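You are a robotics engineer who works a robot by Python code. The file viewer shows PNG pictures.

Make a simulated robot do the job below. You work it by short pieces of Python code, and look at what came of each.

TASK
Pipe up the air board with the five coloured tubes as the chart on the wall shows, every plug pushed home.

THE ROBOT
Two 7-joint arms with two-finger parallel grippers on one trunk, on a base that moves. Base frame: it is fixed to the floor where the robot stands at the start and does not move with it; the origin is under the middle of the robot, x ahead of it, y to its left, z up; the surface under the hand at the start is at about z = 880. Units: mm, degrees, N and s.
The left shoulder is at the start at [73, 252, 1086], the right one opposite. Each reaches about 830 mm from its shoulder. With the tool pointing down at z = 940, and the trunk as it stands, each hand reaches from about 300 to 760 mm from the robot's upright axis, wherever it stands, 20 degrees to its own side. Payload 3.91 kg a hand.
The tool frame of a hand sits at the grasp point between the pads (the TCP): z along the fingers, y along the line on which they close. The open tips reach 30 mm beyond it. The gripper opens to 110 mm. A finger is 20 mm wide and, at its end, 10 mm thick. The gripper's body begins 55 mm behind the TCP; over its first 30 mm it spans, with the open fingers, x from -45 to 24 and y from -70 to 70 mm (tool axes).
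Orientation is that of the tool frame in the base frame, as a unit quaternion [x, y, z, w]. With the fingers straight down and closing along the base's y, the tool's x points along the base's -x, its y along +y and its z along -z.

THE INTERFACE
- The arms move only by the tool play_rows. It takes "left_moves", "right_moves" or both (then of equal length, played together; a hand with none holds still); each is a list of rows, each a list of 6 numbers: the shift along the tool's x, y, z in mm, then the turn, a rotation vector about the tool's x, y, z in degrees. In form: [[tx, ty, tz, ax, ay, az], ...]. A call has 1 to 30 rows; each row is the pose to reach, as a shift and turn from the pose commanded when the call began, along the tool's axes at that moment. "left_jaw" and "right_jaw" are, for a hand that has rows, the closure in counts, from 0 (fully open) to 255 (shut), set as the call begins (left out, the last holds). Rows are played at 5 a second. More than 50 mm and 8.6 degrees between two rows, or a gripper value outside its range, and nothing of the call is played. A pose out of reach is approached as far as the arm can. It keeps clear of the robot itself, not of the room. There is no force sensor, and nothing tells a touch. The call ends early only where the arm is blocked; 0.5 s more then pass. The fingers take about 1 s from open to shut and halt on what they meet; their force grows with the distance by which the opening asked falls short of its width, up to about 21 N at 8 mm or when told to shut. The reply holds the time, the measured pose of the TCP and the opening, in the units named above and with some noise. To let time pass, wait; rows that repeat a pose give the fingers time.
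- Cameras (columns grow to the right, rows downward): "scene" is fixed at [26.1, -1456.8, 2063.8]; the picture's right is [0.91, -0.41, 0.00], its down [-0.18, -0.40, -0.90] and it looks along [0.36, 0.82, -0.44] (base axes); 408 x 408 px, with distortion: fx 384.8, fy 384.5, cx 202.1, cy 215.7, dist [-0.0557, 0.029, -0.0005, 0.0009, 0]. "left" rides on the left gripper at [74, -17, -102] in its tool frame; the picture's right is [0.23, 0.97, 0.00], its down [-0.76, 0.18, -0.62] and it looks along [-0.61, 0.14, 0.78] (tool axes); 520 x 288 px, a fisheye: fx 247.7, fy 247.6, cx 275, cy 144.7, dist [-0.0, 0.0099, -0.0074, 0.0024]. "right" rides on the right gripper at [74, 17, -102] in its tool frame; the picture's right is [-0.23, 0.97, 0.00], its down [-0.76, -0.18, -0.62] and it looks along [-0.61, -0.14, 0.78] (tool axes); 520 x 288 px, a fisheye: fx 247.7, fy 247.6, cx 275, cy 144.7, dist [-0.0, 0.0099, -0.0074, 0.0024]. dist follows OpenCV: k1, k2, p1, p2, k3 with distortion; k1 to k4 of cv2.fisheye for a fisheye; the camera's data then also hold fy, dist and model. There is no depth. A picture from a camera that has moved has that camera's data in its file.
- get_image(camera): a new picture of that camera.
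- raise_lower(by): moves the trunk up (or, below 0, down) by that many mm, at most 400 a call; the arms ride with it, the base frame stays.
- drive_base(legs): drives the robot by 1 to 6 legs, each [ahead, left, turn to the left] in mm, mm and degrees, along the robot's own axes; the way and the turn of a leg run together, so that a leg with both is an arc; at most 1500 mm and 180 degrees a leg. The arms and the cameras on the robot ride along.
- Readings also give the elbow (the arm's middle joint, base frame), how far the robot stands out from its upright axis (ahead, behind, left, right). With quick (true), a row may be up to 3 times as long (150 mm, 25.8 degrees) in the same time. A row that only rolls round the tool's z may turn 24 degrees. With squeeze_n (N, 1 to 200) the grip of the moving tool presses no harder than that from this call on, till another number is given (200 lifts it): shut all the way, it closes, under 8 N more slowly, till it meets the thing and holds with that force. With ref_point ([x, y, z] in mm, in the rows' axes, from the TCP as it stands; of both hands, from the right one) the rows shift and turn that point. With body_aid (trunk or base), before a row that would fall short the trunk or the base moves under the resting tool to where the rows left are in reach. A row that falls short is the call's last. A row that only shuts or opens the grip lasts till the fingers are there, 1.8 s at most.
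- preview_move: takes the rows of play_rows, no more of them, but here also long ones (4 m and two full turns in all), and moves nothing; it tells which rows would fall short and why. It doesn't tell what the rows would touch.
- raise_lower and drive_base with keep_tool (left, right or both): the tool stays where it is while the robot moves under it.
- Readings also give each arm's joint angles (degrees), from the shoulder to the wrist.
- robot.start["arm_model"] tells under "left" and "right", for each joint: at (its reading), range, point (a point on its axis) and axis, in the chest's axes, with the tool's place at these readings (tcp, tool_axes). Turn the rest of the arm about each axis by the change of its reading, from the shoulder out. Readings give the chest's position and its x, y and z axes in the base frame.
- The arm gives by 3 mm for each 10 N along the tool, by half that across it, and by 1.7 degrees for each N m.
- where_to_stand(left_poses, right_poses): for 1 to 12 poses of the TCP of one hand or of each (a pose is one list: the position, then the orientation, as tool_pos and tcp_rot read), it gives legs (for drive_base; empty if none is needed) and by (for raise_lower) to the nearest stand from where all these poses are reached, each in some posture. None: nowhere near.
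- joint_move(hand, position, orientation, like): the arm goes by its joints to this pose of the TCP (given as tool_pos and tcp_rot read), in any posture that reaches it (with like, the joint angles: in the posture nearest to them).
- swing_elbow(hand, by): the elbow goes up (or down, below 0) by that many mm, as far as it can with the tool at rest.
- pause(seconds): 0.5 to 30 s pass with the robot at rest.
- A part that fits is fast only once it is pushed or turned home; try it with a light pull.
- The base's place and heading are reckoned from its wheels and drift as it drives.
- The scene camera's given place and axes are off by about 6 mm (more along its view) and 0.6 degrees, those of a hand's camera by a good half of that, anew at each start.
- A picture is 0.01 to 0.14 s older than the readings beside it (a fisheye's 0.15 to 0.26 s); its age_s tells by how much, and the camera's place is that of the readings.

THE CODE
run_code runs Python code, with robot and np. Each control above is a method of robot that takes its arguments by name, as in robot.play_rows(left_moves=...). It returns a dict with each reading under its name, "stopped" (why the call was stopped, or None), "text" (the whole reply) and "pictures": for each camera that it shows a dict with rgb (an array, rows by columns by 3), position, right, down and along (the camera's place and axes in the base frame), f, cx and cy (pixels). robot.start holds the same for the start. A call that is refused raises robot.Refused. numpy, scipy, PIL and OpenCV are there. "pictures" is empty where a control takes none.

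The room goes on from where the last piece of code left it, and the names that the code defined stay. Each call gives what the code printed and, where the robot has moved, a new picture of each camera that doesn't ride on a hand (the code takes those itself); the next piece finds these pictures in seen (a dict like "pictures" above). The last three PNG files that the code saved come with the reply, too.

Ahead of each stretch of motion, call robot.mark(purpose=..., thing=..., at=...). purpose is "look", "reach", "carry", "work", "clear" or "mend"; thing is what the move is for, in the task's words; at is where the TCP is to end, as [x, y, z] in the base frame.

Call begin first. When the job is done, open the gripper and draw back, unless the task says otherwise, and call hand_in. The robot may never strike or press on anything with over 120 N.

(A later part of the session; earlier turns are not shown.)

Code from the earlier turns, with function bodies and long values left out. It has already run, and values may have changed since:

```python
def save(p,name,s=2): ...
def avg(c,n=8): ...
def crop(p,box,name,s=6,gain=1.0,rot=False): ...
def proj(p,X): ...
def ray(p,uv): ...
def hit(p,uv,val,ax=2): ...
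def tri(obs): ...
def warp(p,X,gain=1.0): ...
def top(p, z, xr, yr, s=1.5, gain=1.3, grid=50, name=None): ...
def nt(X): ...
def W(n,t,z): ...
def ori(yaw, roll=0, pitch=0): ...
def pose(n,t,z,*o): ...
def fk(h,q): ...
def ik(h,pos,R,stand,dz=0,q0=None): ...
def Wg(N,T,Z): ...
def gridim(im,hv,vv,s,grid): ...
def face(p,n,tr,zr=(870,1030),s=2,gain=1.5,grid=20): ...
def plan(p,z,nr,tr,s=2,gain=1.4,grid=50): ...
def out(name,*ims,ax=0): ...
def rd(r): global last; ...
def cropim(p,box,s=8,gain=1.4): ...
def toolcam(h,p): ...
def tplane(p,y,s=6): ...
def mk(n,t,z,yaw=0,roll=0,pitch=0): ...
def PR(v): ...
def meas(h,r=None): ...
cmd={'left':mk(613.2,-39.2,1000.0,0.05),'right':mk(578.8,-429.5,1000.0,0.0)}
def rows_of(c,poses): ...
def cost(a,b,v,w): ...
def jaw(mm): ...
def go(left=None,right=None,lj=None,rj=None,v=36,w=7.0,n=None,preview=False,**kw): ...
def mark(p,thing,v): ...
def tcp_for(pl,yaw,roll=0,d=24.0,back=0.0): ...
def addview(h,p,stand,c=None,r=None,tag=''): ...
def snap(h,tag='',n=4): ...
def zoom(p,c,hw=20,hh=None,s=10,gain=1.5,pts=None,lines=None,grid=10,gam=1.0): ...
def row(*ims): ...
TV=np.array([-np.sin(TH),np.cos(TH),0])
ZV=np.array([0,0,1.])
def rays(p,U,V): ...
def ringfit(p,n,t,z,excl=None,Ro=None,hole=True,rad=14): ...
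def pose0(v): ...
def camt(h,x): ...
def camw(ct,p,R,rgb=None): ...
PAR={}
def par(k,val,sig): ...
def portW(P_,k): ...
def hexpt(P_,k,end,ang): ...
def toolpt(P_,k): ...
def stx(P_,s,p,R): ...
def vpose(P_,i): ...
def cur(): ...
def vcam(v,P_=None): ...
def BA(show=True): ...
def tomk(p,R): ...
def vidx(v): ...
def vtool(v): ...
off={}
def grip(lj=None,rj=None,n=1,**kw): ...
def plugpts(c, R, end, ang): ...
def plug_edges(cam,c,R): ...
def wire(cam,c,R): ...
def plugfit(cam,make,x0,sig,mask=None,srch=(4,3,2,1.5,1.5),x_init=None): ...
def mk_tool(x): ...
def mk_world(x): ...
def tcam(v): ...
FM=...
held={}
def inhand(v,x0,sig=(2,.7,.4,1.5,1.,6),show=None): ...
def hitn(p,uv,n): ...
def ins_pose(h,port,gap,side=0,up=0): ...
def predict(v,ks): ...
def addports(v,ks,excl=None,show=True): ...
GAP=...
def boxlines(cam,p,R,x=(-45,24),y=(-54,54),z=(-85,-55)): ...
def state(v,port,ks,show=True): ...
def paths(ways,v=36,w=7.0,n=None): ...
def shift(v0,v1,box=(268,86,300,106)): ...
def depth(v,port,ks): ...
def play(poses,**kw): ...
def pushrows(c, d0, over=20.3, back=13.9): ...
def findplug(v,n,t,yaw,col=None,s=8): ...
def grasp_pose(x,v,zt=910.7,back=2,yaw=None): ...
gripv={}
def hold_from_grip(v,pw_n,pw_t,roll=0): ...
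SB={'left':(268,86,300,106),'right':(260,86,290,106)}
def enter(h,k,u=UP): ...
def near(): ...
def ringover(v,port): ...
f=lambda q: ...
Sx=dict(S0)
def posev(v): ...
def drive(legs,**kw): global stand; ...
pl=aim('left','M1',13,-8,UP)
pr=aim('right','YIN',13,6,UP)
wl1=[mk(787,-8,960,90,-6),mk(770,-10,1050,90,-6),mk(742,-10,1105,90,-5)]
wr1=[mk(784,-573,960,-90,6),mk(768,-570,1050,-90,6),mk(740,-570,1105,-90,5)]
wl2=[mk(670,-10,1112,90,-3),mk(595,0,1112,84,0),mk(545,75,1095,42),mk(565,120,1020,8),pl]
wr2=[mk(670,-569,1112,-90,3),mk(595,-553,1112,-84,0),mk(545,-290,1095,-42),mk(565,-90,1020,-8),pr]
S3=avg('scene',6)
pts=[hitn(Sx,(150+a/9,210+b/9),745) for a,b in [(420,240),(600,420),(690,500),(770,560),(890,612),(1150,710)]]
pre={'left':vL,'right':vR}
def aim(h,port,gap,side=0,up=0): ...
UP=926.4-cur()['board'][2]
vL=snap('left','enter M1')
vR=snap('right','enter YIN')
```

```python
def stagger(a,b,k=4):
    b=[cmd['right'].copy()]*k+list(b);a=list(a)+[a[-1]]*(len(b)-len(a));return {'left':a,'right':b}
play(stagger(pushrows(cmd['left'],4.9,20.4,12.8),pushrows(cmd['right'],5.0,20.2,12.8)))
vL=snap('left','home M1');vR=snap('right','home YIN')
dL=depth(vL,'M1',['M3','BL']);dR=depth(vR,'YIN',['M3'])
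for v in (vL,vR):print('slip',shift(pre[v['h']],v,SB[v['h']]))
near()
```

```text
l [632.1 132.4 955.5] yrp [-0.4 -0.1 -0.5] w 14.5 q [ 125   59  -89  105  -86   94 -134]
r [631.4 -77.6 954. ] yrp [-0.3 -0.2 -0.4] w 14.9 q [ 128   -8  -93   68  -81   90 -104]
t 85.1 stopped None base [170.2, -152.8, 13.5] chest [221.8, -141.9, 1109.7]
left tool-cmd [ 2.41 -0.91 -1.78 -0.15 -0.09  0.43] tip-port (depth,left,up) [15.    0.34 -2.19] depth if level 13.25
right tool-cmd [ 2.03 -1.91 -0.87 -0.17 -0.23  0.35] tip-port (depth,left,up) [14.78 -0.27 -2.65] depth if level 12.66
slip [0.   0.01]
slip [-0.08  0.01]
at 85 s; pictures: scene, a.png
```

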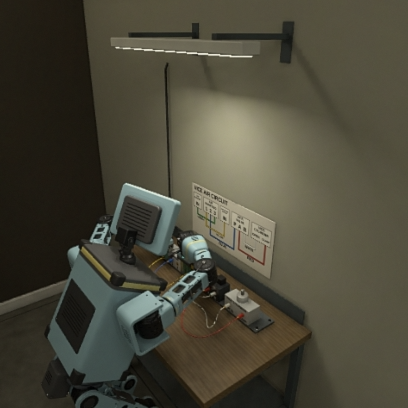

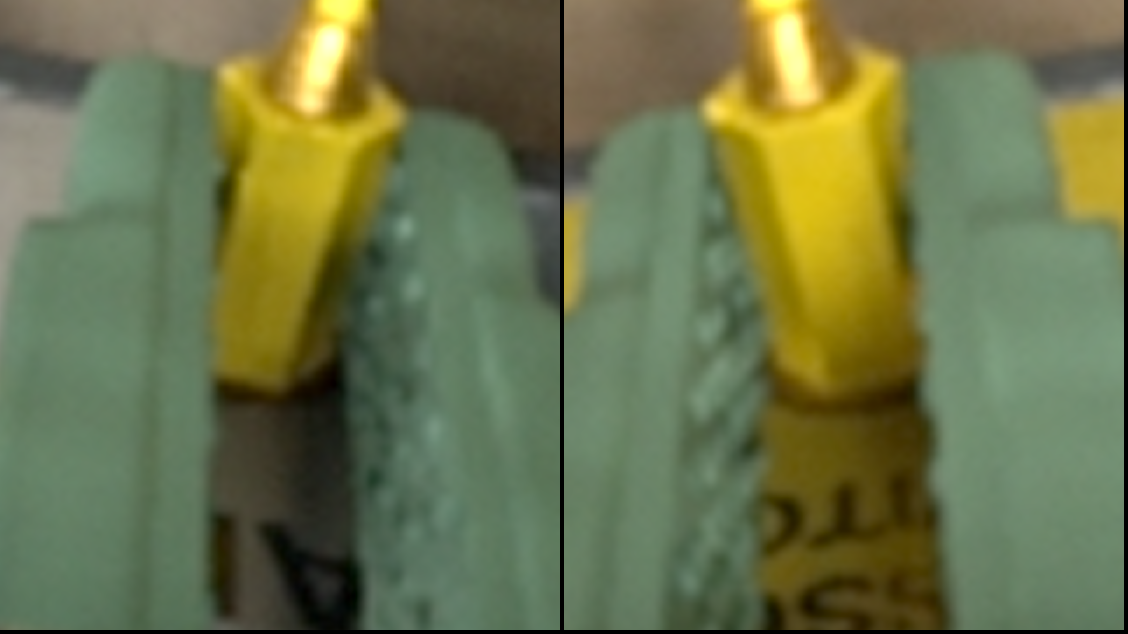

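```python
for st in [(-10,75,0),(-25,70,0),(5,70,0)]:
    for h,v in (('left',mk(297,362,911,90)),('right',mk(294,-209,911,-90)),('left',mk(297,362,1000,90)),('left',mk(637,243,953)),('right',mk(637,33,953)),('right',mk(600,33,1020))):
        e,q,el=ik(h,*PR(v),st,10);print(st,h,round(e,1),np.round(q),np.round(el))
b=nt([*last['robot x, y, heading'][:2],0]);dn,dt=-15-b[0],72-b[1];print(b,dn,dt)
hl=mk(297-dn,362-dt,990,90);hr=mk(294-dn,-209-dt,990,-90)
wl=[mk(618,133,995,0),mk(530,118,1008,42),hl];wr=[mk(616,-80,995,0),mk(530,-270,1010,-42),hr]
go(wl,wr,preview=True)
print(robot.where_to_stand(left_poses=[posev(mk(297,362,911,90)),posev(mk(637,243,953))],right_poses=[posev(mk(294,-209,911,-90)),posev(mk(637,33,953))])['text'])
```

```text
(-10, 75, 0) left 16.5 [128.  75. -97. 144. -87.  89. -21.] [ 178.  641. 1109.]
(-10, 75, 0) right 19.3 [ 75.  66. -38. 144. -91. 109. -20.] [ 185. -474. 1005.]
(-10, 75, 0) left 1.8 [138.  74. -86. 144. -70.  98. -19.] [ 175.  640. 1135.]
(-10, 75, 0) left 0.0 [ 130.   21. -100.   61.  -79.   88. -140.] [ 382.  416. 1146.]
(-10, 75, 0) right 0.0 [ 129.    2. -100.   46.  -78.   89. -137.] [ 394. -157. 1141.]
(-10, 75, 0) right 0.0 [ 138.    7. -101.   59.  -71.   92. -129.] [ 384. -186. 1191.]
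(-25, 70, 0) left 3.4 [119.  76. -87. 144. -89.  91. -22.] [ 160.  637. 1095.]
(-25, 70, 0) right 7.3 [ 90.  69. -55. 144. -91. 102. -19.] [ 177. -485. 1040.]
(-25, 70, 0) left 0.0 [139.  74. -87. 142. -71.  98. -21.] [ 162.  634. 1135.]
(-25, 70, 0) left 0.0 [ 130.   18. -100.   55.  -79.   89. -144.] [ 370.  398. 1142.]
(-25, 70, 0) right 0.0 [ 128.   -3.  -98.   35.  -79.   91. -142.] [ 377. -132. 1133.]
(-25, 70, 0) right 0.0 [ 137.    3. -101.   51.  -71.   93. -133.] [ 370. -171. 1187.]
(5, 70, 0) left 28.3 [130.  77. -99. 144. -86.  89. -23.] [ 183.  639. 1110.]
(5, 70, 0) right 32.5 [ 71.  63. -34. 144. -91. 113. -19.] [ 205. -471.  988.]
(5, 70, 0) left 13.0 [139.  76. -85. 144. -68. 100. -20.] [ 181.  638. 1133.]
(5, 70, 0) left 0.0 [ 131.   24. -100.   67.  -79.   88. -137.] [ 391.  429. 1148.]
(5, 70, 0) right 0.0 [ 130.    4. -100.   53.  -77.   88. -132.] [ 409. -175. 1146.]
(5, 70, 0) right 0.0 [ 139.    8. -100.   64.  -71.   91. -126.] [ 397. -199. 1195.]
[ 130.15537482 -188.08364737    0.        ] -145.15537481733205 260.08364736510134
21 rows: every row is in reach
legs: None
by: None
at 85 s; pictures: scene
```

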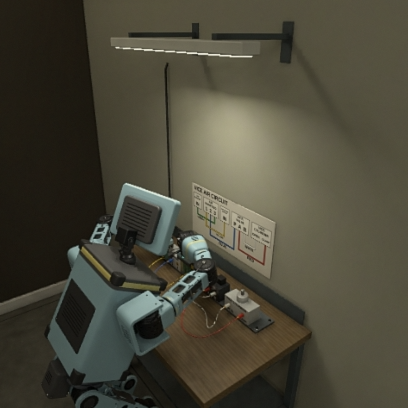

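```python
dn,dt=-68-b[0],75-b[1]
hl=mk(296-dn,362-dt,995,90);hr=mk(293-dn,-209-dt,995,-90)
wl=[mk(618,133,995,0),mk(555,118,1008,42),hl];wr=[mk(616,-80,995,0),mk(555,-270,1010,-42),hr]
go(wl,wr,preview=True)
mark('clear','yellow tube',wl[0]);grip(32,32)
mark('reach','green tube',mk(296,362,995));DW=0;go(wl,wr,v=42);DW=1
hd=np.radians(last['robot x, y, heading'][2]);d=W(dn,dt,0)
drive([[float(d[0]*np.cos(hd)+d[1]*np.sin(hd)),float(-d[0]*np.sin(hd)+d[1]*np.cos(hd)),0]])
vL=snap('left','high g');vR=snap('right','high g')
def resync():
    for v in (vL,vR):
        t_=tomk(*pose0(v));cmd[v['h']][:4]=t_[:4];v['cmd']=cmd[v['h']].copy()
resync()
save(vL['p'],'a.png',2);save(vR['p'],'b.png',2)
gL,im1=findplug(vL,297,364,90,'green',5);gR,im2=findplug(vR,294,-211,-90,'green',5)
out('c.png',row(im1,im2))
```

```text
21 rows: every row is in reach
l [631.3 133.9 956.6] yrp [-0.5  0.1 -0.1] w 31.7 q [ 125   59  -89  105  -86   95 -134]
r [629.1 -74.6 953. ] yrp [-0.3  0.   0.2] w 31.8 q [ 128   -8  -93   68  -81   89 -104]
t 85.7 stopped None base [169.9, -152.8, 13.5] chest [221.4, -141.5, 1108.4]
left meas-cmd [ 2.1  0.2 -0.3 -0.2  0.1  0.1]
right meas-cmd [ 0.2  0.3 -2.3 -0.1  0.  -0.2]
l [495.7  99.2 993.8] yrp [90.1 -0.1  0.2] w 31.7 q [130  69 -86 133 -77  98 -24]
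r [ 492.6 -474.2  994.8] yrp [-90.1   0.    0.2] w 31.8 q [137  69 -92 134 -76  96 -24]
t 90.0 stopped None base [170.1, -152.8, 13.5] chest [220.3, -142.0, 1113.8]
left meas-cmd [ 1.5  0.3 -1.2  0.1 -0.1 -0.2]
right meas-cmd [ 1.5 -2.1 -0.2 -0.1  0.  -0.2]
l [297.9 362.1 993.7] yrp [90.5 -0.1  0.1] w 31.7 q [130  69 -86 133 -77  98 -24]
r [ 299.6 -210.8  994.2] yrp [-89.8   0.    0.2] w 31.8 q [137  69 -92 134 -76  96 -24]
t 93.0 stopped None base [-80.4, 54.6, 13.8] chest [-30.6, 67.8, 1113.9]
left meas-cmd [ 0.9  1.5 -1.3  0.2 -0.1 -0.1]
right meas-cmd [ 2.6 -0.4 -0.8 -0.1  0.  -0.2]
plug [301.03 360.07  90.13] 56 0.34
 refined [301.01 360.1   89.65] 56 0.34
plug [ 298.67 -212.88  -93.03] 55 0.37
 refined [ 298.69 -212.87  -92.93] 55 0.37
at 93 s; pictures: scene, a.png, b.png, c.png
```

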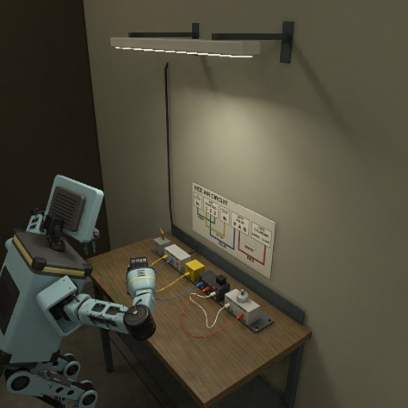

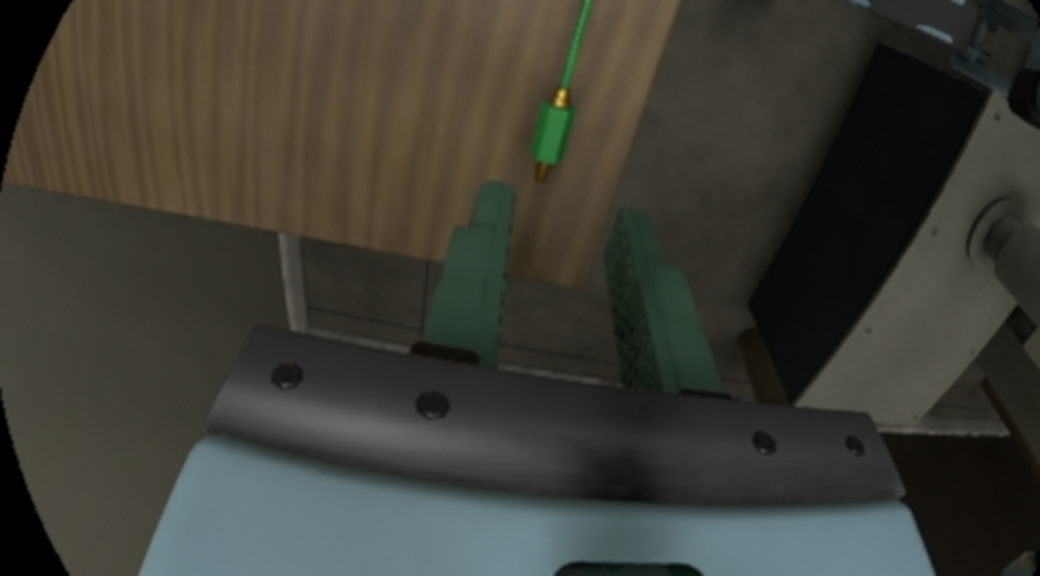

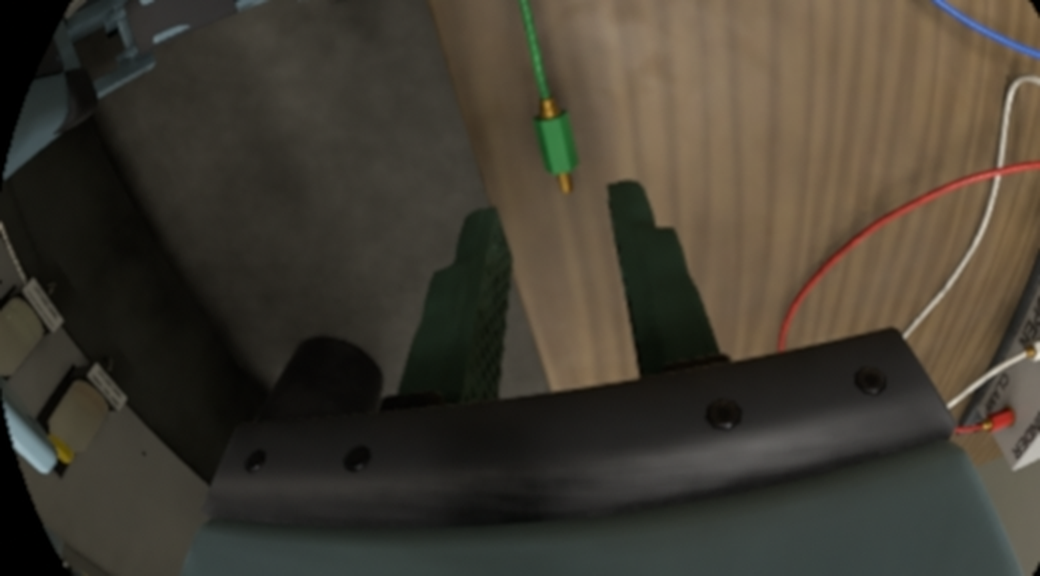

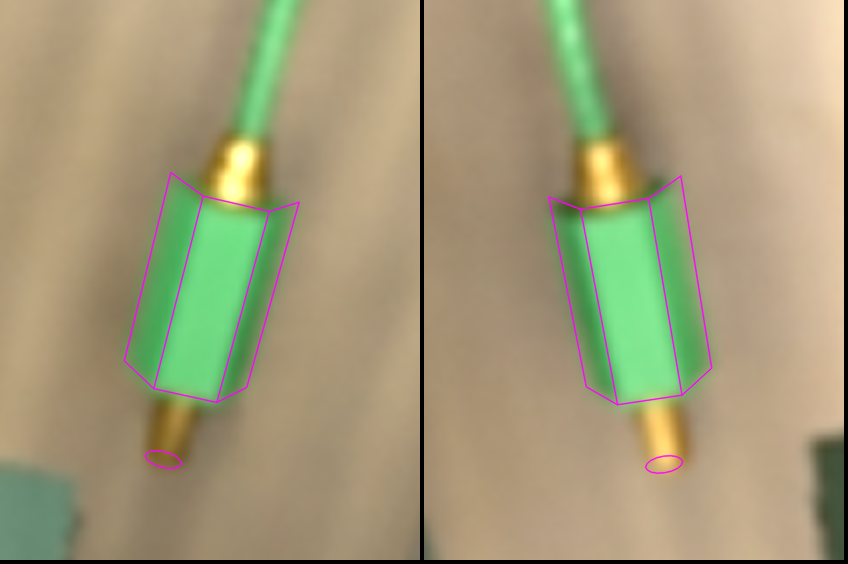

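```python
def gp(x,v,yaw):
    o=vtool(v)-v['cmd'];g=tcp_for((x[0],x[1],0),yaw,0,0,2);g[2]=910.5;g[:2]-=o[:2];return g
gl=gp(gL,vL,90);gr=gp(gR,vR,-91.7);print(gl,gr)
go([gl],[gr],preview=True,v=22)
mark('reach','green tube',gl)
DW=0;go([gl],[gr],lj=29,rj=29,v=22);DW=1
grip(0,0)
vL=snap('left','grip g');vR=snap('right','grip g')
ims=[]
for v,x in ((vL,gL),(vR,gR)):
    print(np.round(vtool(v)-v['cmd'],2))
    held[v['h']],im=hold_from_grip(v,x[0],x[1]);ims.append(im);gripv[v['h']]=v
out('a.png',row(*ims))
```

```text
[300.91484912 358.07926468 910.5         90.           0.
   0.        ] [ 299.09989526 -210.88343839  910.5         -91.7           0.
    0.        ]
9 rows: every row is in reach
l [300.3 359.2 910.3] yrp [89.8 -0.1  0.3] w 28.6 q [119  69 -91 135 -91  89 -24]
r [ 297.5 -209.1  910.5] yrp [-91.6  -0.3  -0.1] w 29.2 q [125  70 -98 136 -90  87 -22]
t 94.8 stopped None base [-80.7, 54.8, 13.8] chest [-30.7, 67.5, 1115.1]
left meas-cmd [-0.6  1.1 -0.2 -0.2 -0.1 -0.3]
right meas-cmd [-1.6  1.7  0.   0.1 -0.3  0.1]
l [300.3 359.2 910.2] yrp [89.8 -0.1  0.3] w 14.7 q [119  69 -91 135 -91  89 -24]
r [ 297.5 -209.2  910.4] yrp [-91.6  -0.3  -0.1] w 14.8 q [125  70 -98 136 -90  87 -22]
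t 95.4 stopped None base [-80.7, 54.8, 13.8] chest [-30.7, 67.5, 1115.1]
left meas-cmd [-0.6  1.1 -0.3 -0.2 -0.1 -0.3]
right meas-cmd [-1.6  1.6 -0.1  0.1 -0.3  0.1]
[-0.62  0.55 -0.11 -0.12 -0.01 -0.18]
prior [-1.55 -0.71 26.92]
left in hand [-3.700e+00  2.000e-01  2.693e+01  3.000e-01 -1.000e-02 -1.280e+00] 28 0.26
[-1.39  1.39  0.03 -0.03 -0.24  0.08]
prior [-3.31  1.19 27.07]
right in hand [-3.780e+00 -4.500e-01  2.707e+01 -8.000e-02 -2.000e-02  7.700e-01] 37 0.27
at 95 s; pictures: scene, a.png
```

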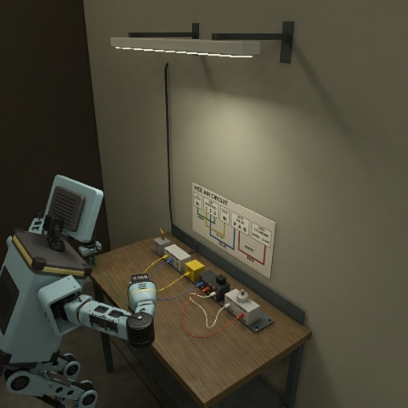

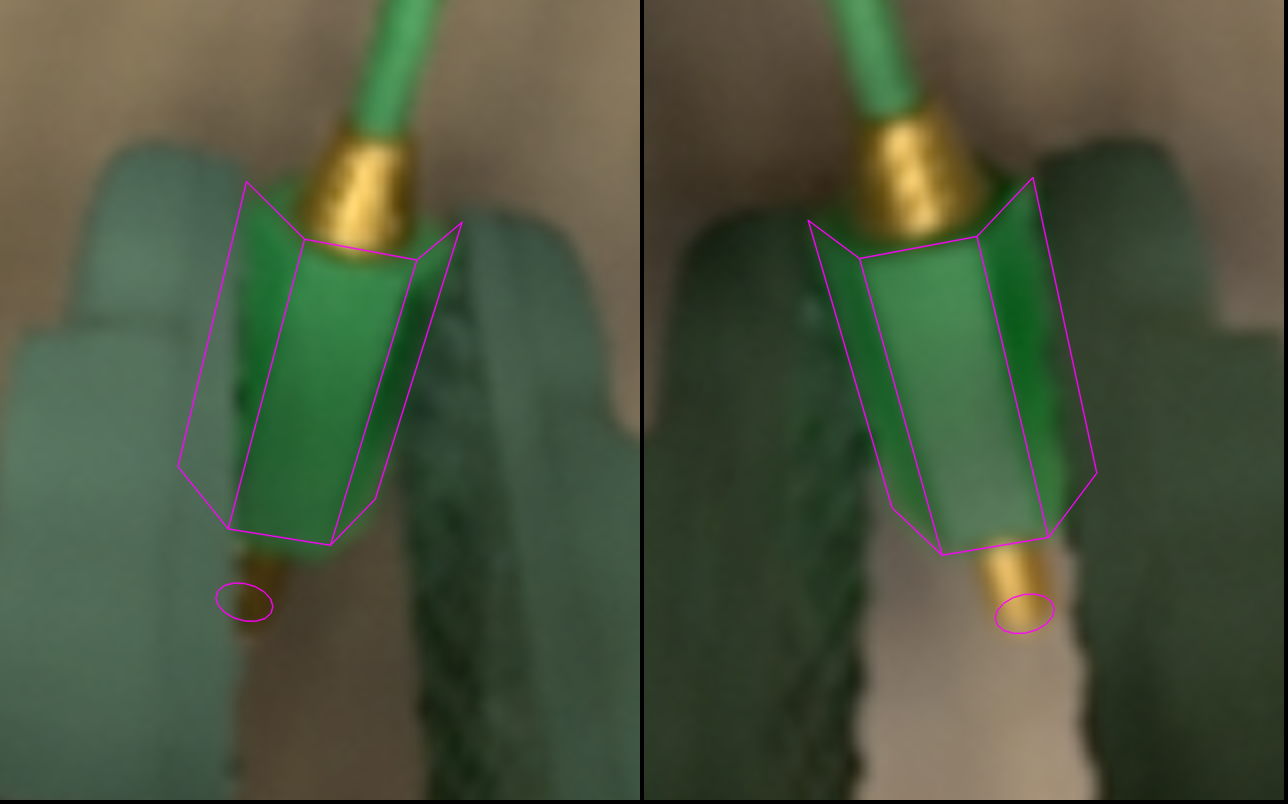

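```python
x0=held['left'].copy();x0[0]=-5.3
x,n_,e=plugfit(tcam(vL),mk_tool,x0,np.array((1,.15,.05,.2,.2,5)),FM['left'],srch=(1.5,1.5,1.5));print(np.round(x,2),n_,e)
held['left']=x
out('a.png',zoom(vL['p'],(280,125),40,50,8,lines=wire(tcam(vL),*mk_tool(x)),grid=0,gam=.8))
wl=[mk(305,350,950,88),mk(345,340,1030,80)];wr=[mk(303,-201,950,-89),mk(345,-185,1030,-80)]
go(wl,wr,preview=True)
mark('carry','green tube',mk(465,340,1030));DW=0;go(wl,wr,v=34);DW=1
drive([[120,0,0]])
vL=snap('left','mid g');vR=snap('right','mid g');resync()
save(vL['p'],'b.png',2);save(vR['p'],'c.png',2)
```

```text
[-5.24  0.11 26.93  0.27 -0.03 -1.87] 31 0.28559327445818417
8 rows: every row is in reach
l [ 344.2  340.6 1029.9] yrp [80.1 -0.1  0.2] w 14.7 q [127  60 -82 123 -77 101 -36]
r [ 343.5 -183.8 1030.8] yrp [-80.    0.2  -0. ] w 14.8 q [132  60 -87 124 -76  98 -34]
t 97.3 stopped None base [-80.7, 54.8, 13.8] chest [-34.1, 66.9, 1130.4]
left meas-cmd [-0.8  0.6 -0.1  0.1 -0.1 -0.2]
right meas-cmd [-1.5  1.2  0.8  0.   0.2  0. ]
l [ 459.8  341.  1030.4] yrp [79.9  0.   0.2] w 14.7 q [127  60 -82 123 -77 101 -36]
r [ 457.5 -183.4 1029.7] yrp [-80.2   0.1   0.3] w 14.8 q [132  60 -87 124 -76  98 -34]
t 99.2 stopped None base [29.6, 82.2, 13.9] chest [77.1, 94.4, 1130.6]
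left meas-cmd [ 1.7 -0.8  0.4 -0.2  0.  -0.2]
right meas-cmd [-1.5 -0.2 -0.3 -0.3  0.1 -0.3]
at 100 s; pictures: scene, a.png, b.png, c.png
```

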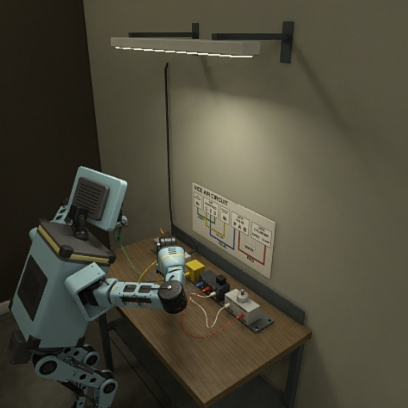

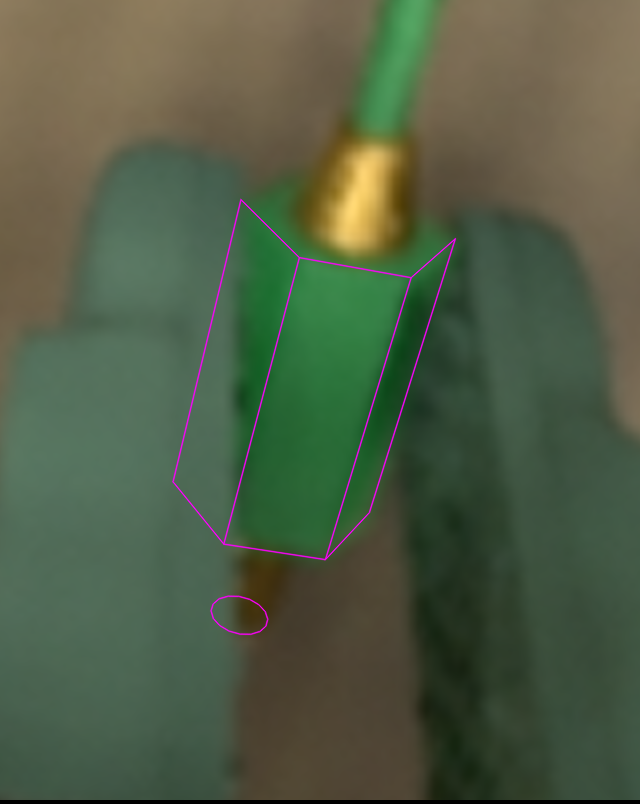

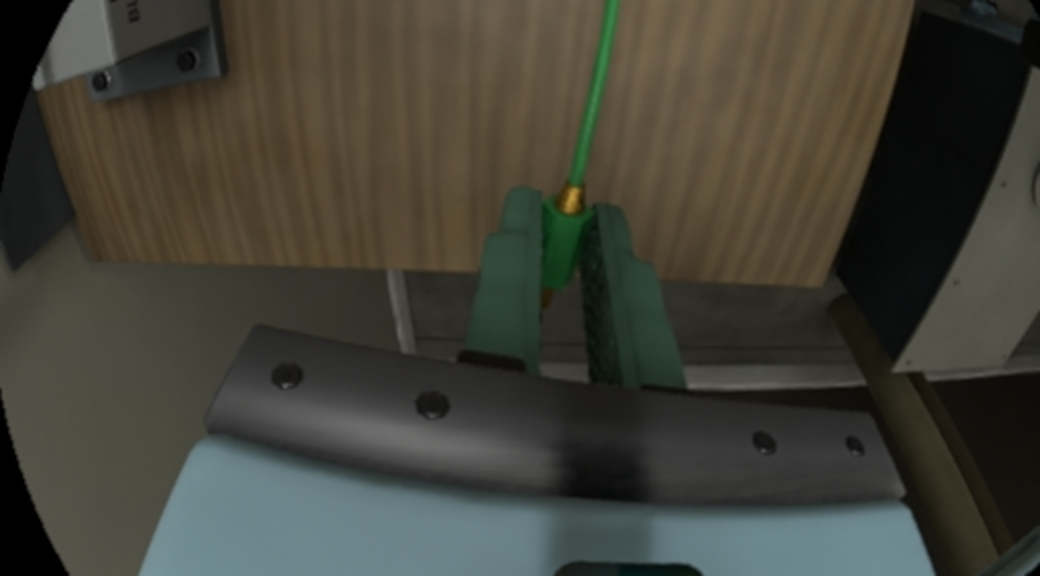

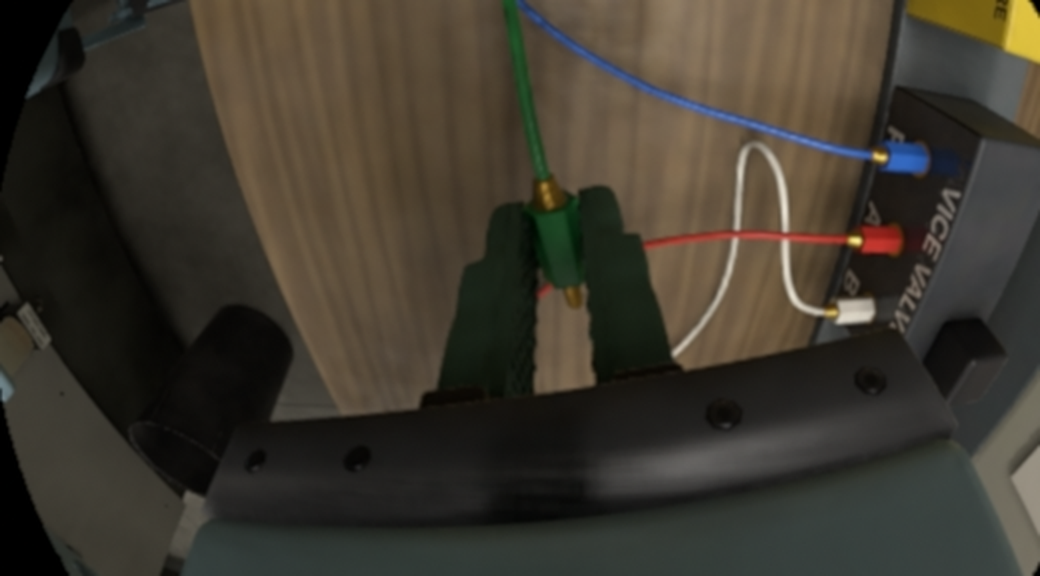

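```python
held['left'][1]=0.3
par('st4',cur()['st2']+[-3.5,3,0],[6,6,.6])
UP=926.4-cur()['board'][2]
for v in (vL,vR):off[v['h']]=vtool(v)-v['cmd'];print(np.round(off[v['h']],2))
pl=aim('left','BL',14,-8,UP);pr=aim('right','M3',14,6,UP);print(pl,pr)
wl=[mk(505,295,1050,45),mk(570,245,1020,8),pl];wr=[mk(505,-60,1050,-45),mk(570,30,1020,-8),pr]
go(wl,wr,preview=True,v=32,w=6.5)
mark('carry','green tube',pl);go(wl,wr,v=32,w=6.5)
vL=snap('left','pre BL');vR=snap('right','pre M3')
save(vL['p'],'a.png',3);save(vR['p'],'b.png',3)
print(shift(gripv['left'],vL),shift(gripv['right'],vR,SB['right']))
print({k:np.round(u,1) for k,u in predict(vL,['BL','M3']).items()},{k:np.round(u,1) for k,u in predict(vR,['BL','M3']).items()})
```

```text
[-3.42  2.89 -0.   -0.05  0.02 -0.2 ]
[-3.83  2.89 -0.   -0.05  0.07 -0.24]
[ 6.04678906e+02  2.31804913e+02  9.53344169e+02 -5.28087912e-01
  0.00000000e+00  0.00000000e+00] [ 6.05439293e+02  3.63534648e+01  9.53480842e+02 -1.81866250e-01
  0.00000000e+00  0.00000000e+00]
19 rows: every row is in reach
l [605.1 231.1 954.4] yrp [-0.5 -0.3  0. ] w 14.7 q [ 118   31  -85   88  -90   95 -123]
r [606.5  35.3 954.8] yrp [-0.4  0.6 -0.2] w 14.8 q [ 121   15  -89   79  -88   92 -115]
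t 103.7 stopped None base [29.9, 82.3, 13.9] chest [78.3, 94.0, 1125.9]
left meas-cmd [ 0.4 -0.8  1.1 -0.  -0.3 -0. ]
right meas-cmd [ 1.1 -1.   1.3 -0.2  0.6  0.2]
[-0.15  0.01] [-0.57  0.06]
{'BL': array([278.5, 169.8]), 'M3': array([ 43.4, 124. ])} {'BL': array([515.6, 119.7]), 'M3': array([283.6, 167.4])}
at 104 s; pictures: scene, a.png, b.png
```

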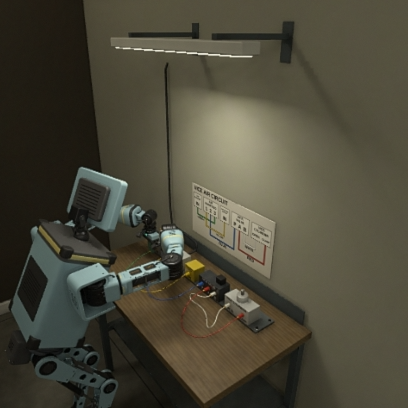

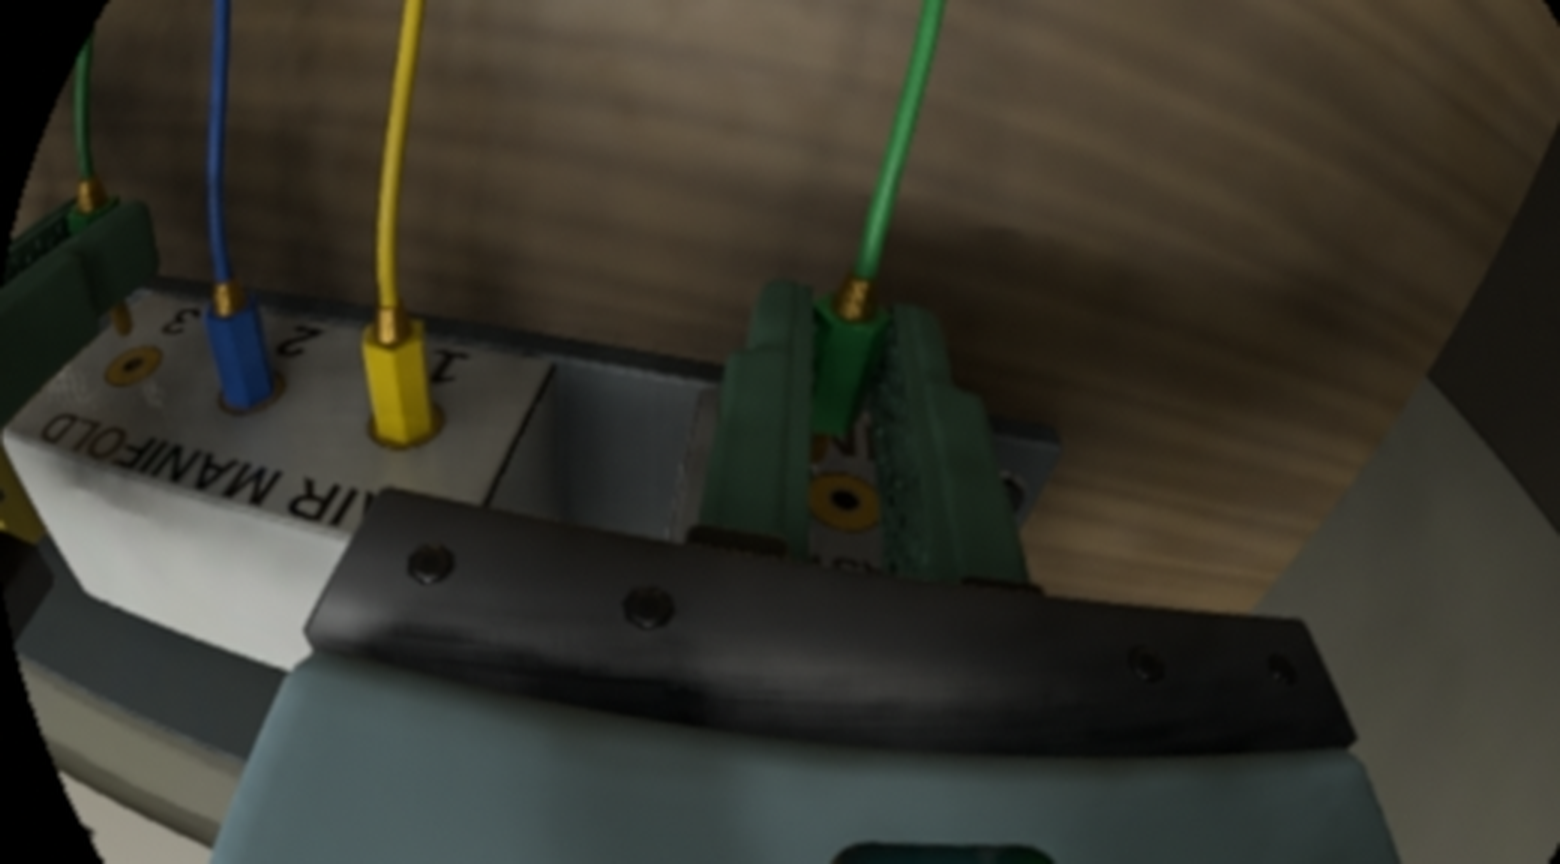

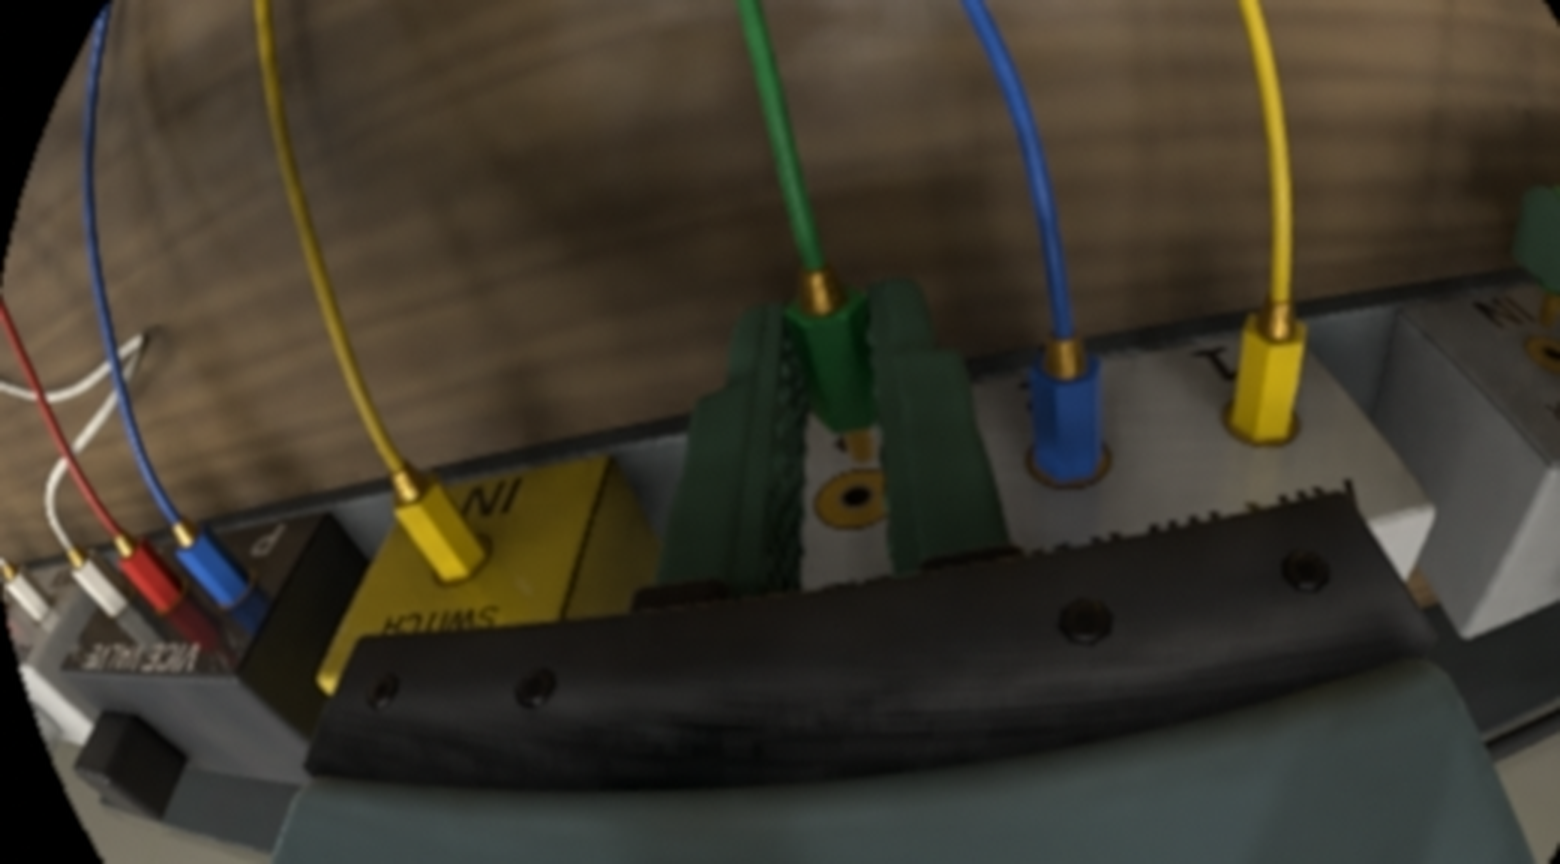

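```python
addports(vL,['M3']);addports(vL,['BL'],GAP['left']);addports(vR,['M3'],GAP['right'])
BA(False);print(np.round(cur()['board'],2),np.round(cur()['st4'],2))
for v in (vL,vR):
    off[v['h']]=vtool(v)-v['cmd'];print(np.round(off[v['h']],2),np.round(PAR['v%d'%vidx(v)]['x'],2))
    c=vcam(v);print({k:np.round(proj(c,portW(cur(),k))-u,2).tolist() for k,u in v['obs'].items()})
pre={'left':vL,'right':vR}
UP=926.4-cur()['board'][2]
mark('work','green tube plugs into chip blaster IN and manifold 3',aim('left','BL',-15.4,0,UP))
go(enter('left','BL',UP),enter('right','M3',UP),n=8)
vL=snap('left','enter BL');vR=snap('right','enter M3')
addports(vR,['M3'],lambda U,V:(U<270)|(U>292)|(V<145)|((U>279)&(V<153)))
addports(vL,['BL'],lambda U,V:(U<272)|(U>289)|(V<146)|((U<279)&(V<152)))
dL=depth(vL,'BL',[]);dR=depth(vR,'M3',[])
for v in (vL,vR):print('slip',shift(pre[v['h']],v,SB[v['h']]))
near()
```

```text
left M3 [ 43.74 121.22] d [ 0.31 -2.79] [10.76  3.03] 3.0
left BL [280.69 170.58] d [2.22 0.77] [7.44 7.43] 7.8
right M3 [285.08 165.19] d [ 1.5  -2.24] [10.62  3.17] 4.5
[ 6.4486e+02 -3.1000e-01  9.2900e+02] [1.29 0.46 0.86]
[-3.2  -0.34  0.42  0.93 -0.31  0.02] [ 0.36 -0.03  0.09 -0.02 -0.01  0.03]
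{'M3': [0.01, 0.13], 'BL': [-0.03, -0.06]}
[-0.49  0.04  1.33  0.61  0.49  0.15] [-0.32  0.02 -0.3  -0.    0.01  0.  ]
{'M3': [0.0, -0.06]}
l [624.3 242.7 953.2] yrp [-1.3 -0.1  0.1] w 14.7 q [ 118   30  -85   83  -91   95 -128]
r [621.6  32.8 954.1] yrp [-1.   0.   0.1] w 14.8 q [ 121   13  -89   74  -88   92 -118]
t 105.6 stopped None base [29.8, 82.3, 13.9] chest [76.3, 94.1, 1125.9]
left meas-cmd [-0.1 -0.4  0.3  0.2 -0.1 -0.1]
right meas-cmd [-0.5 -0.4  2.  -0.2  0.  -0.1]
right M3 [287.46 149.61] d [1.3  0.67] [10.63  4.6 ] 2.5
left BL [268.81 144.34] d [-2.3  -5.78] [12.86 10.63] 1.3
left tool-cmd [-2.12  1.49  1.52  0.85 -0.16 -0.1 ] tip-port (depth,left,up) [ 7.2   2.21 -1.48] depth if level 6.01
right tool-cmd [-2.28 -0.47  1.1   0.46 -0.   -0.19] tip-port (depth,left,up) [ 4.2  -0.56 -2.85] depth if level 1.92
slip [-0.   -0.01]
slip [ 0. -0.]
at 106 s; pictures: scene, a.png
```

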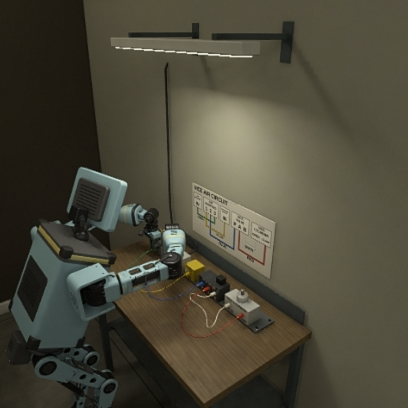

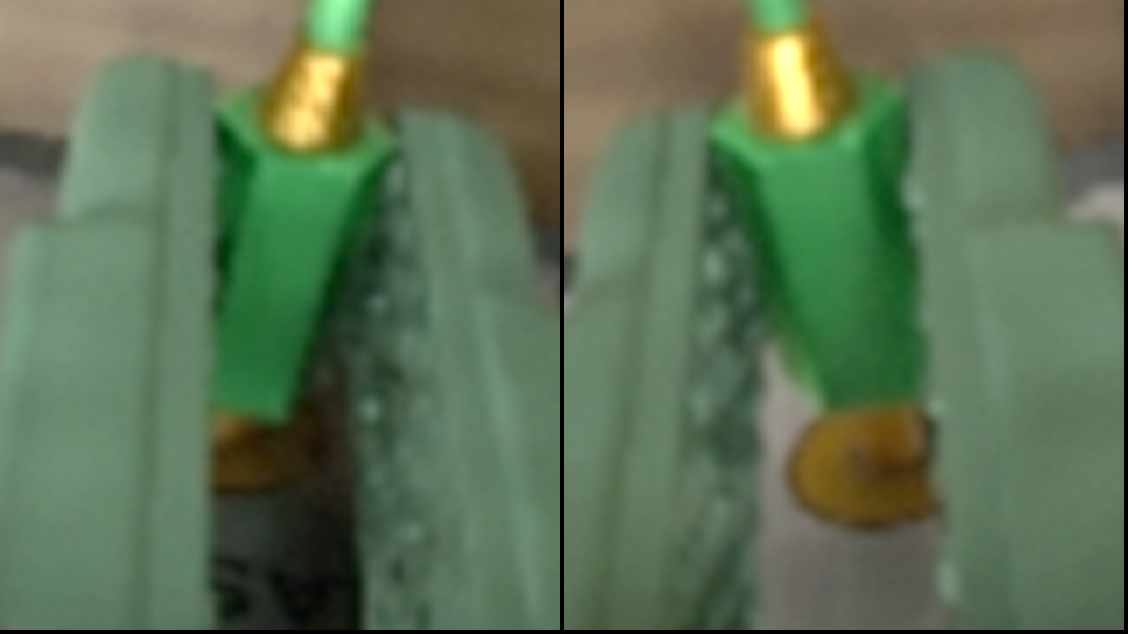

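```python
vp=pre['left'];c=vcam(vp);g=hitn(c,(281,166.3),644.9)
uv,x,e=ringfit(c,644.9,g[1],g[2],GAP['left'],rad=13);print(uv,x,e);vp['obs']['BL']=uv
del vL['obs']['BL'];BA(False);print(np.round(cur()['st4'],2))
c=vcam(vL);pw=nt(portW(cur(),'BL'))
uv,x,e=ringfit(c,*pw,lambda U,V:(U<272)|(U>289)|(V<147)|((U<279)&(V<151)),Ro=10.1,hole=False,rad=13);print(uv,x,e,proj(c,W(*pw)))
if np.linalg.norm(uv-proj(c,W(*pw)))<2.5:vL['obs']['BL']=uv
dL=depth(vL,'BL',[]);dR=depth(vR,'M3',[])
ims=[]
for v,k in ((vL,'BL'),(vR,'M3')):
    a=np.linspace(0,2*np.pi,33);ring=proj(vcam(v),portW(cur(),k)+10.2*(np.cos(a)[:,None]*TV+np.sin(a)[:,None]*ZV))
    ims.append(zoom(v['p'],(280,140),25,25,12,lines=[ring]+wire(tcam(v),*mk_tool(held[v['h']]))[-1:],gain=4,gam=.7,grid=0))
out('a.png',row(*ims))
```

```text
[281.16042531 166.24368105] [242.34415696 926.63058011   9.9283558    3.33757928] 2.788958635481211
[-2.23  1.27 -0.27]
[272.12130185 146.06331922] [242.70726072 929.33705774  10.3          3.5       ] 1.3713162991870782 [272.10081372 145.70635679]
left tool-cmd [-1.46  0.13  0.01  0.   -0.17 -0.12] tip-port (depth,left,up) [ 7.72  0.07 -3.05] depth if level 5.28
right tool-cmd [-2.56 -0.06  1.43 -0.37 -0.   -0.18] tip-port (depth,left,up) [ 3.84 -0.61 -2.56] depth if level 1.79
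at 106 s; pictures: a.png
```

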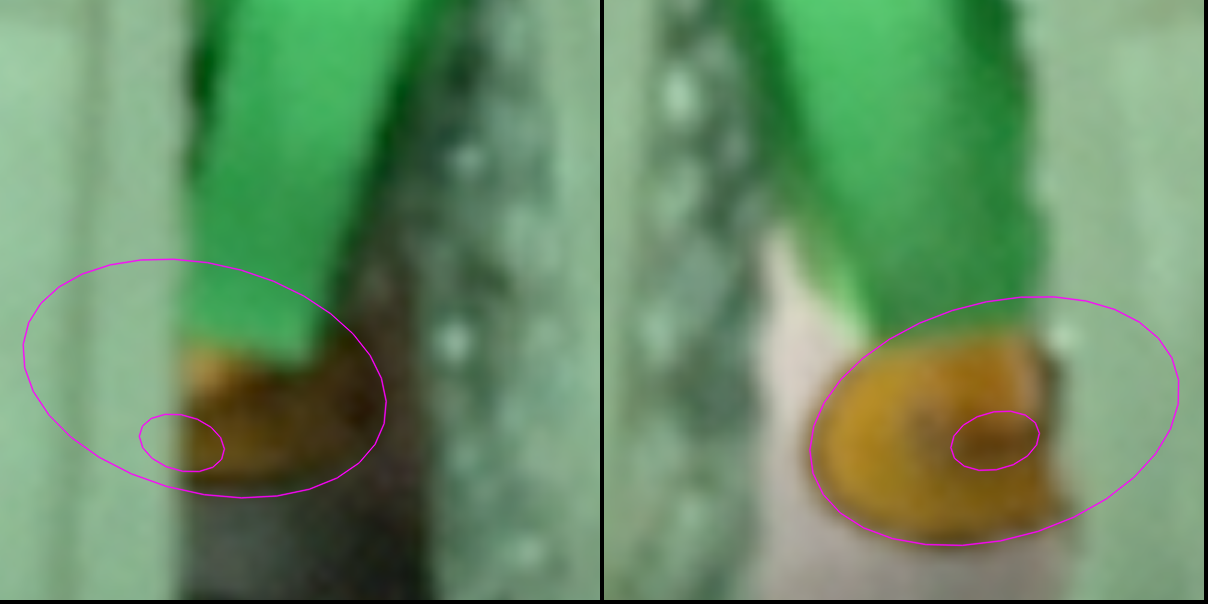

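```python
play(stagger(pushrows(cmd['left']+[0,-.4,.3,.8,0,0],8.0,20.4,13.0),pushrows(cmd['right']+[0,0,0,.8,0,0],4.4,20.3,12.8),3))
vL=snap('left','home BL');vR=snap('right','home M3')
dL=depth(vL,'BL',[]);dR=depth(vR,'M3',[])
for v in (vL,vR):print('slip',shift(pre[v['h']],v,SB[v['h']]))
near()
```

```text
l [630.5 241.9 953.4] yrp [-0.7 -0.2 -0.3] w 14.7 q [ 118   30  -85   82  -91   94 -128]
r [632.7  31.6 954. ] yrp [-0.2  0.1 -0.4] w 14.8 q [ 121   12  -89   71  -88   92 -120]
t 108.5 stopped None base [30.0, 82.3, 13.9] chest [78.6, 95.4, 1127.2]
left tool-cmd [ 0.02  0.32 -0.13 -0.12 -0.19  0.31] tip-port (depth,left,up) [14.4   0.19 -2.66] depth if level 12.28
right tool-cmd [-0.05  0.02  1.52 -0.43  0.09  0.33] tip-port (depth,left,up) [15.01 -0.15 -2.2 ] depth if level 13.24
slip [-0.   -0.03]
slip [-0.01  0.03]
at 109 s; pictures: scene, a.png
```

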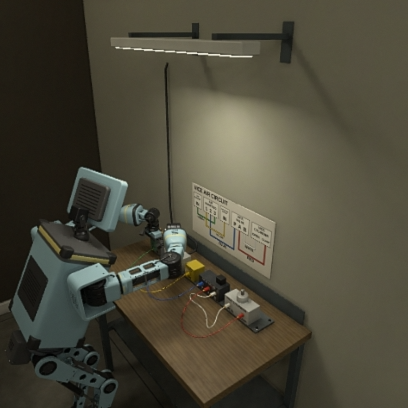

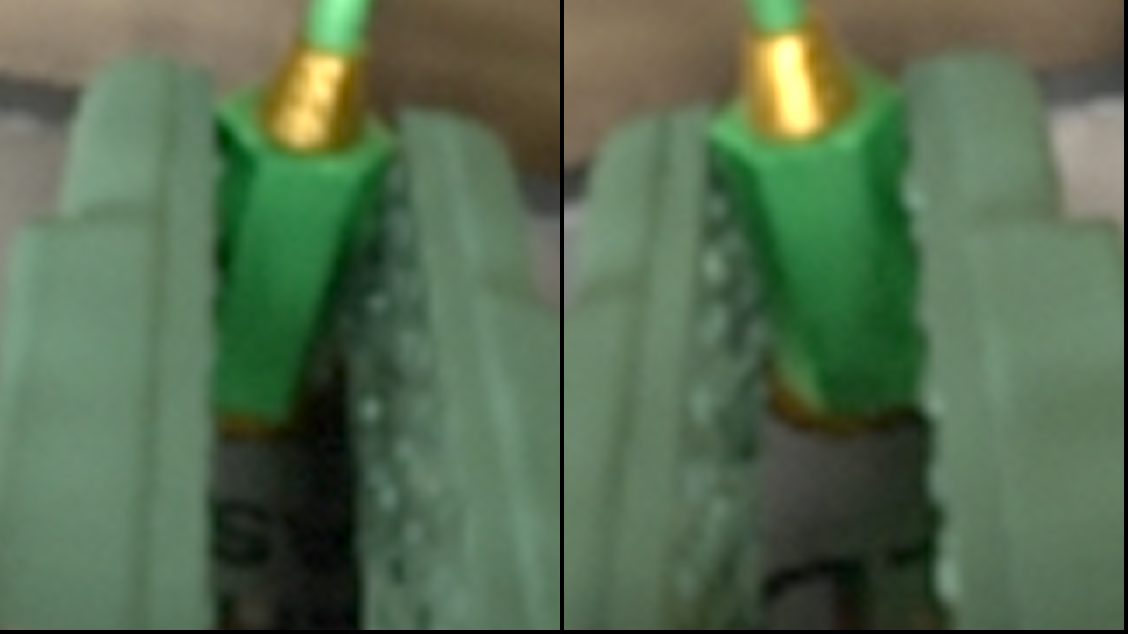

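```python
fl=mk(550,240,1040,0);fr=mk(550,-190,1040,0)
wl=[cmd['left']+[-10,0,42,0,0,0],fl];wr=[cmd['right']+[-10,-1,42,0,0,0],fr]
go(wl,wr,preview=True)
mark('clear','green tube',fl);grip(34,34)
go(wl,wr,v=36)
vL=snap('left','end',8);vR=snap('right','end',8)
SE=avg('scene',12)
out('a.png',face(vcam(vL),640,(-120,300),(880,990),4,2.0,0),face(vcam(vR),640,(-290,130),(880,990),4,2.0,0),face(vcam(vR),640,(-540,-120),(880,990),4,2.0,0))
crop(SE,(100,175,320,395),'b.png',7,1.6)
crop(vR['p'],(0,0,520,288),'c.png',3,1.5,True)
```

```text
13 rows: every row is in reach
l [629.7 241.1 953.1] yrp [-0.7 -0.2 -0.3] w 33.7 q [ 118   30  -85   82  -91   94 -128]
r [630.2  31.9 953.9] yrp [-0.2  0.1 -0.4] w 33.6 q [ 121   12  -89   72  -88   92 -120]
t 109.3 stopped None base [29.9, 82.3, 13.9] chest [78.4, 95.6, 1127.2]
left meas-cmd [ 0.3 -1.6 -0.1  0.1 -0.2  0.3]
right meas-cmd [-0.3 -1.2  1.8 -0.1  0.1  0.4]
l [ 550.7  241.2 1040.3] yrp [0. 0. 0.] w 33.7 q [ 125   36  -79  100  -82  103 -115]
r [ 550.1 -190.9 1041.4] yrp [-0.2  0.2 -0.3] w 33.6 q [ 126   50  -81  103  -82  104 -126]
t 112.0 stopped None base [29.9, 82.3, 13.9] chest [78.4, 95.7, 1127.2]
left meas-cmd [ 0.7  1.2  0.3  0.   0.  -0. ]
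right meas-cmd [ 0.1 -0.9  1.4 -0.2  0.2  0.3]
at 112 s; pictures: scene, a.png, b.png, c.png
```

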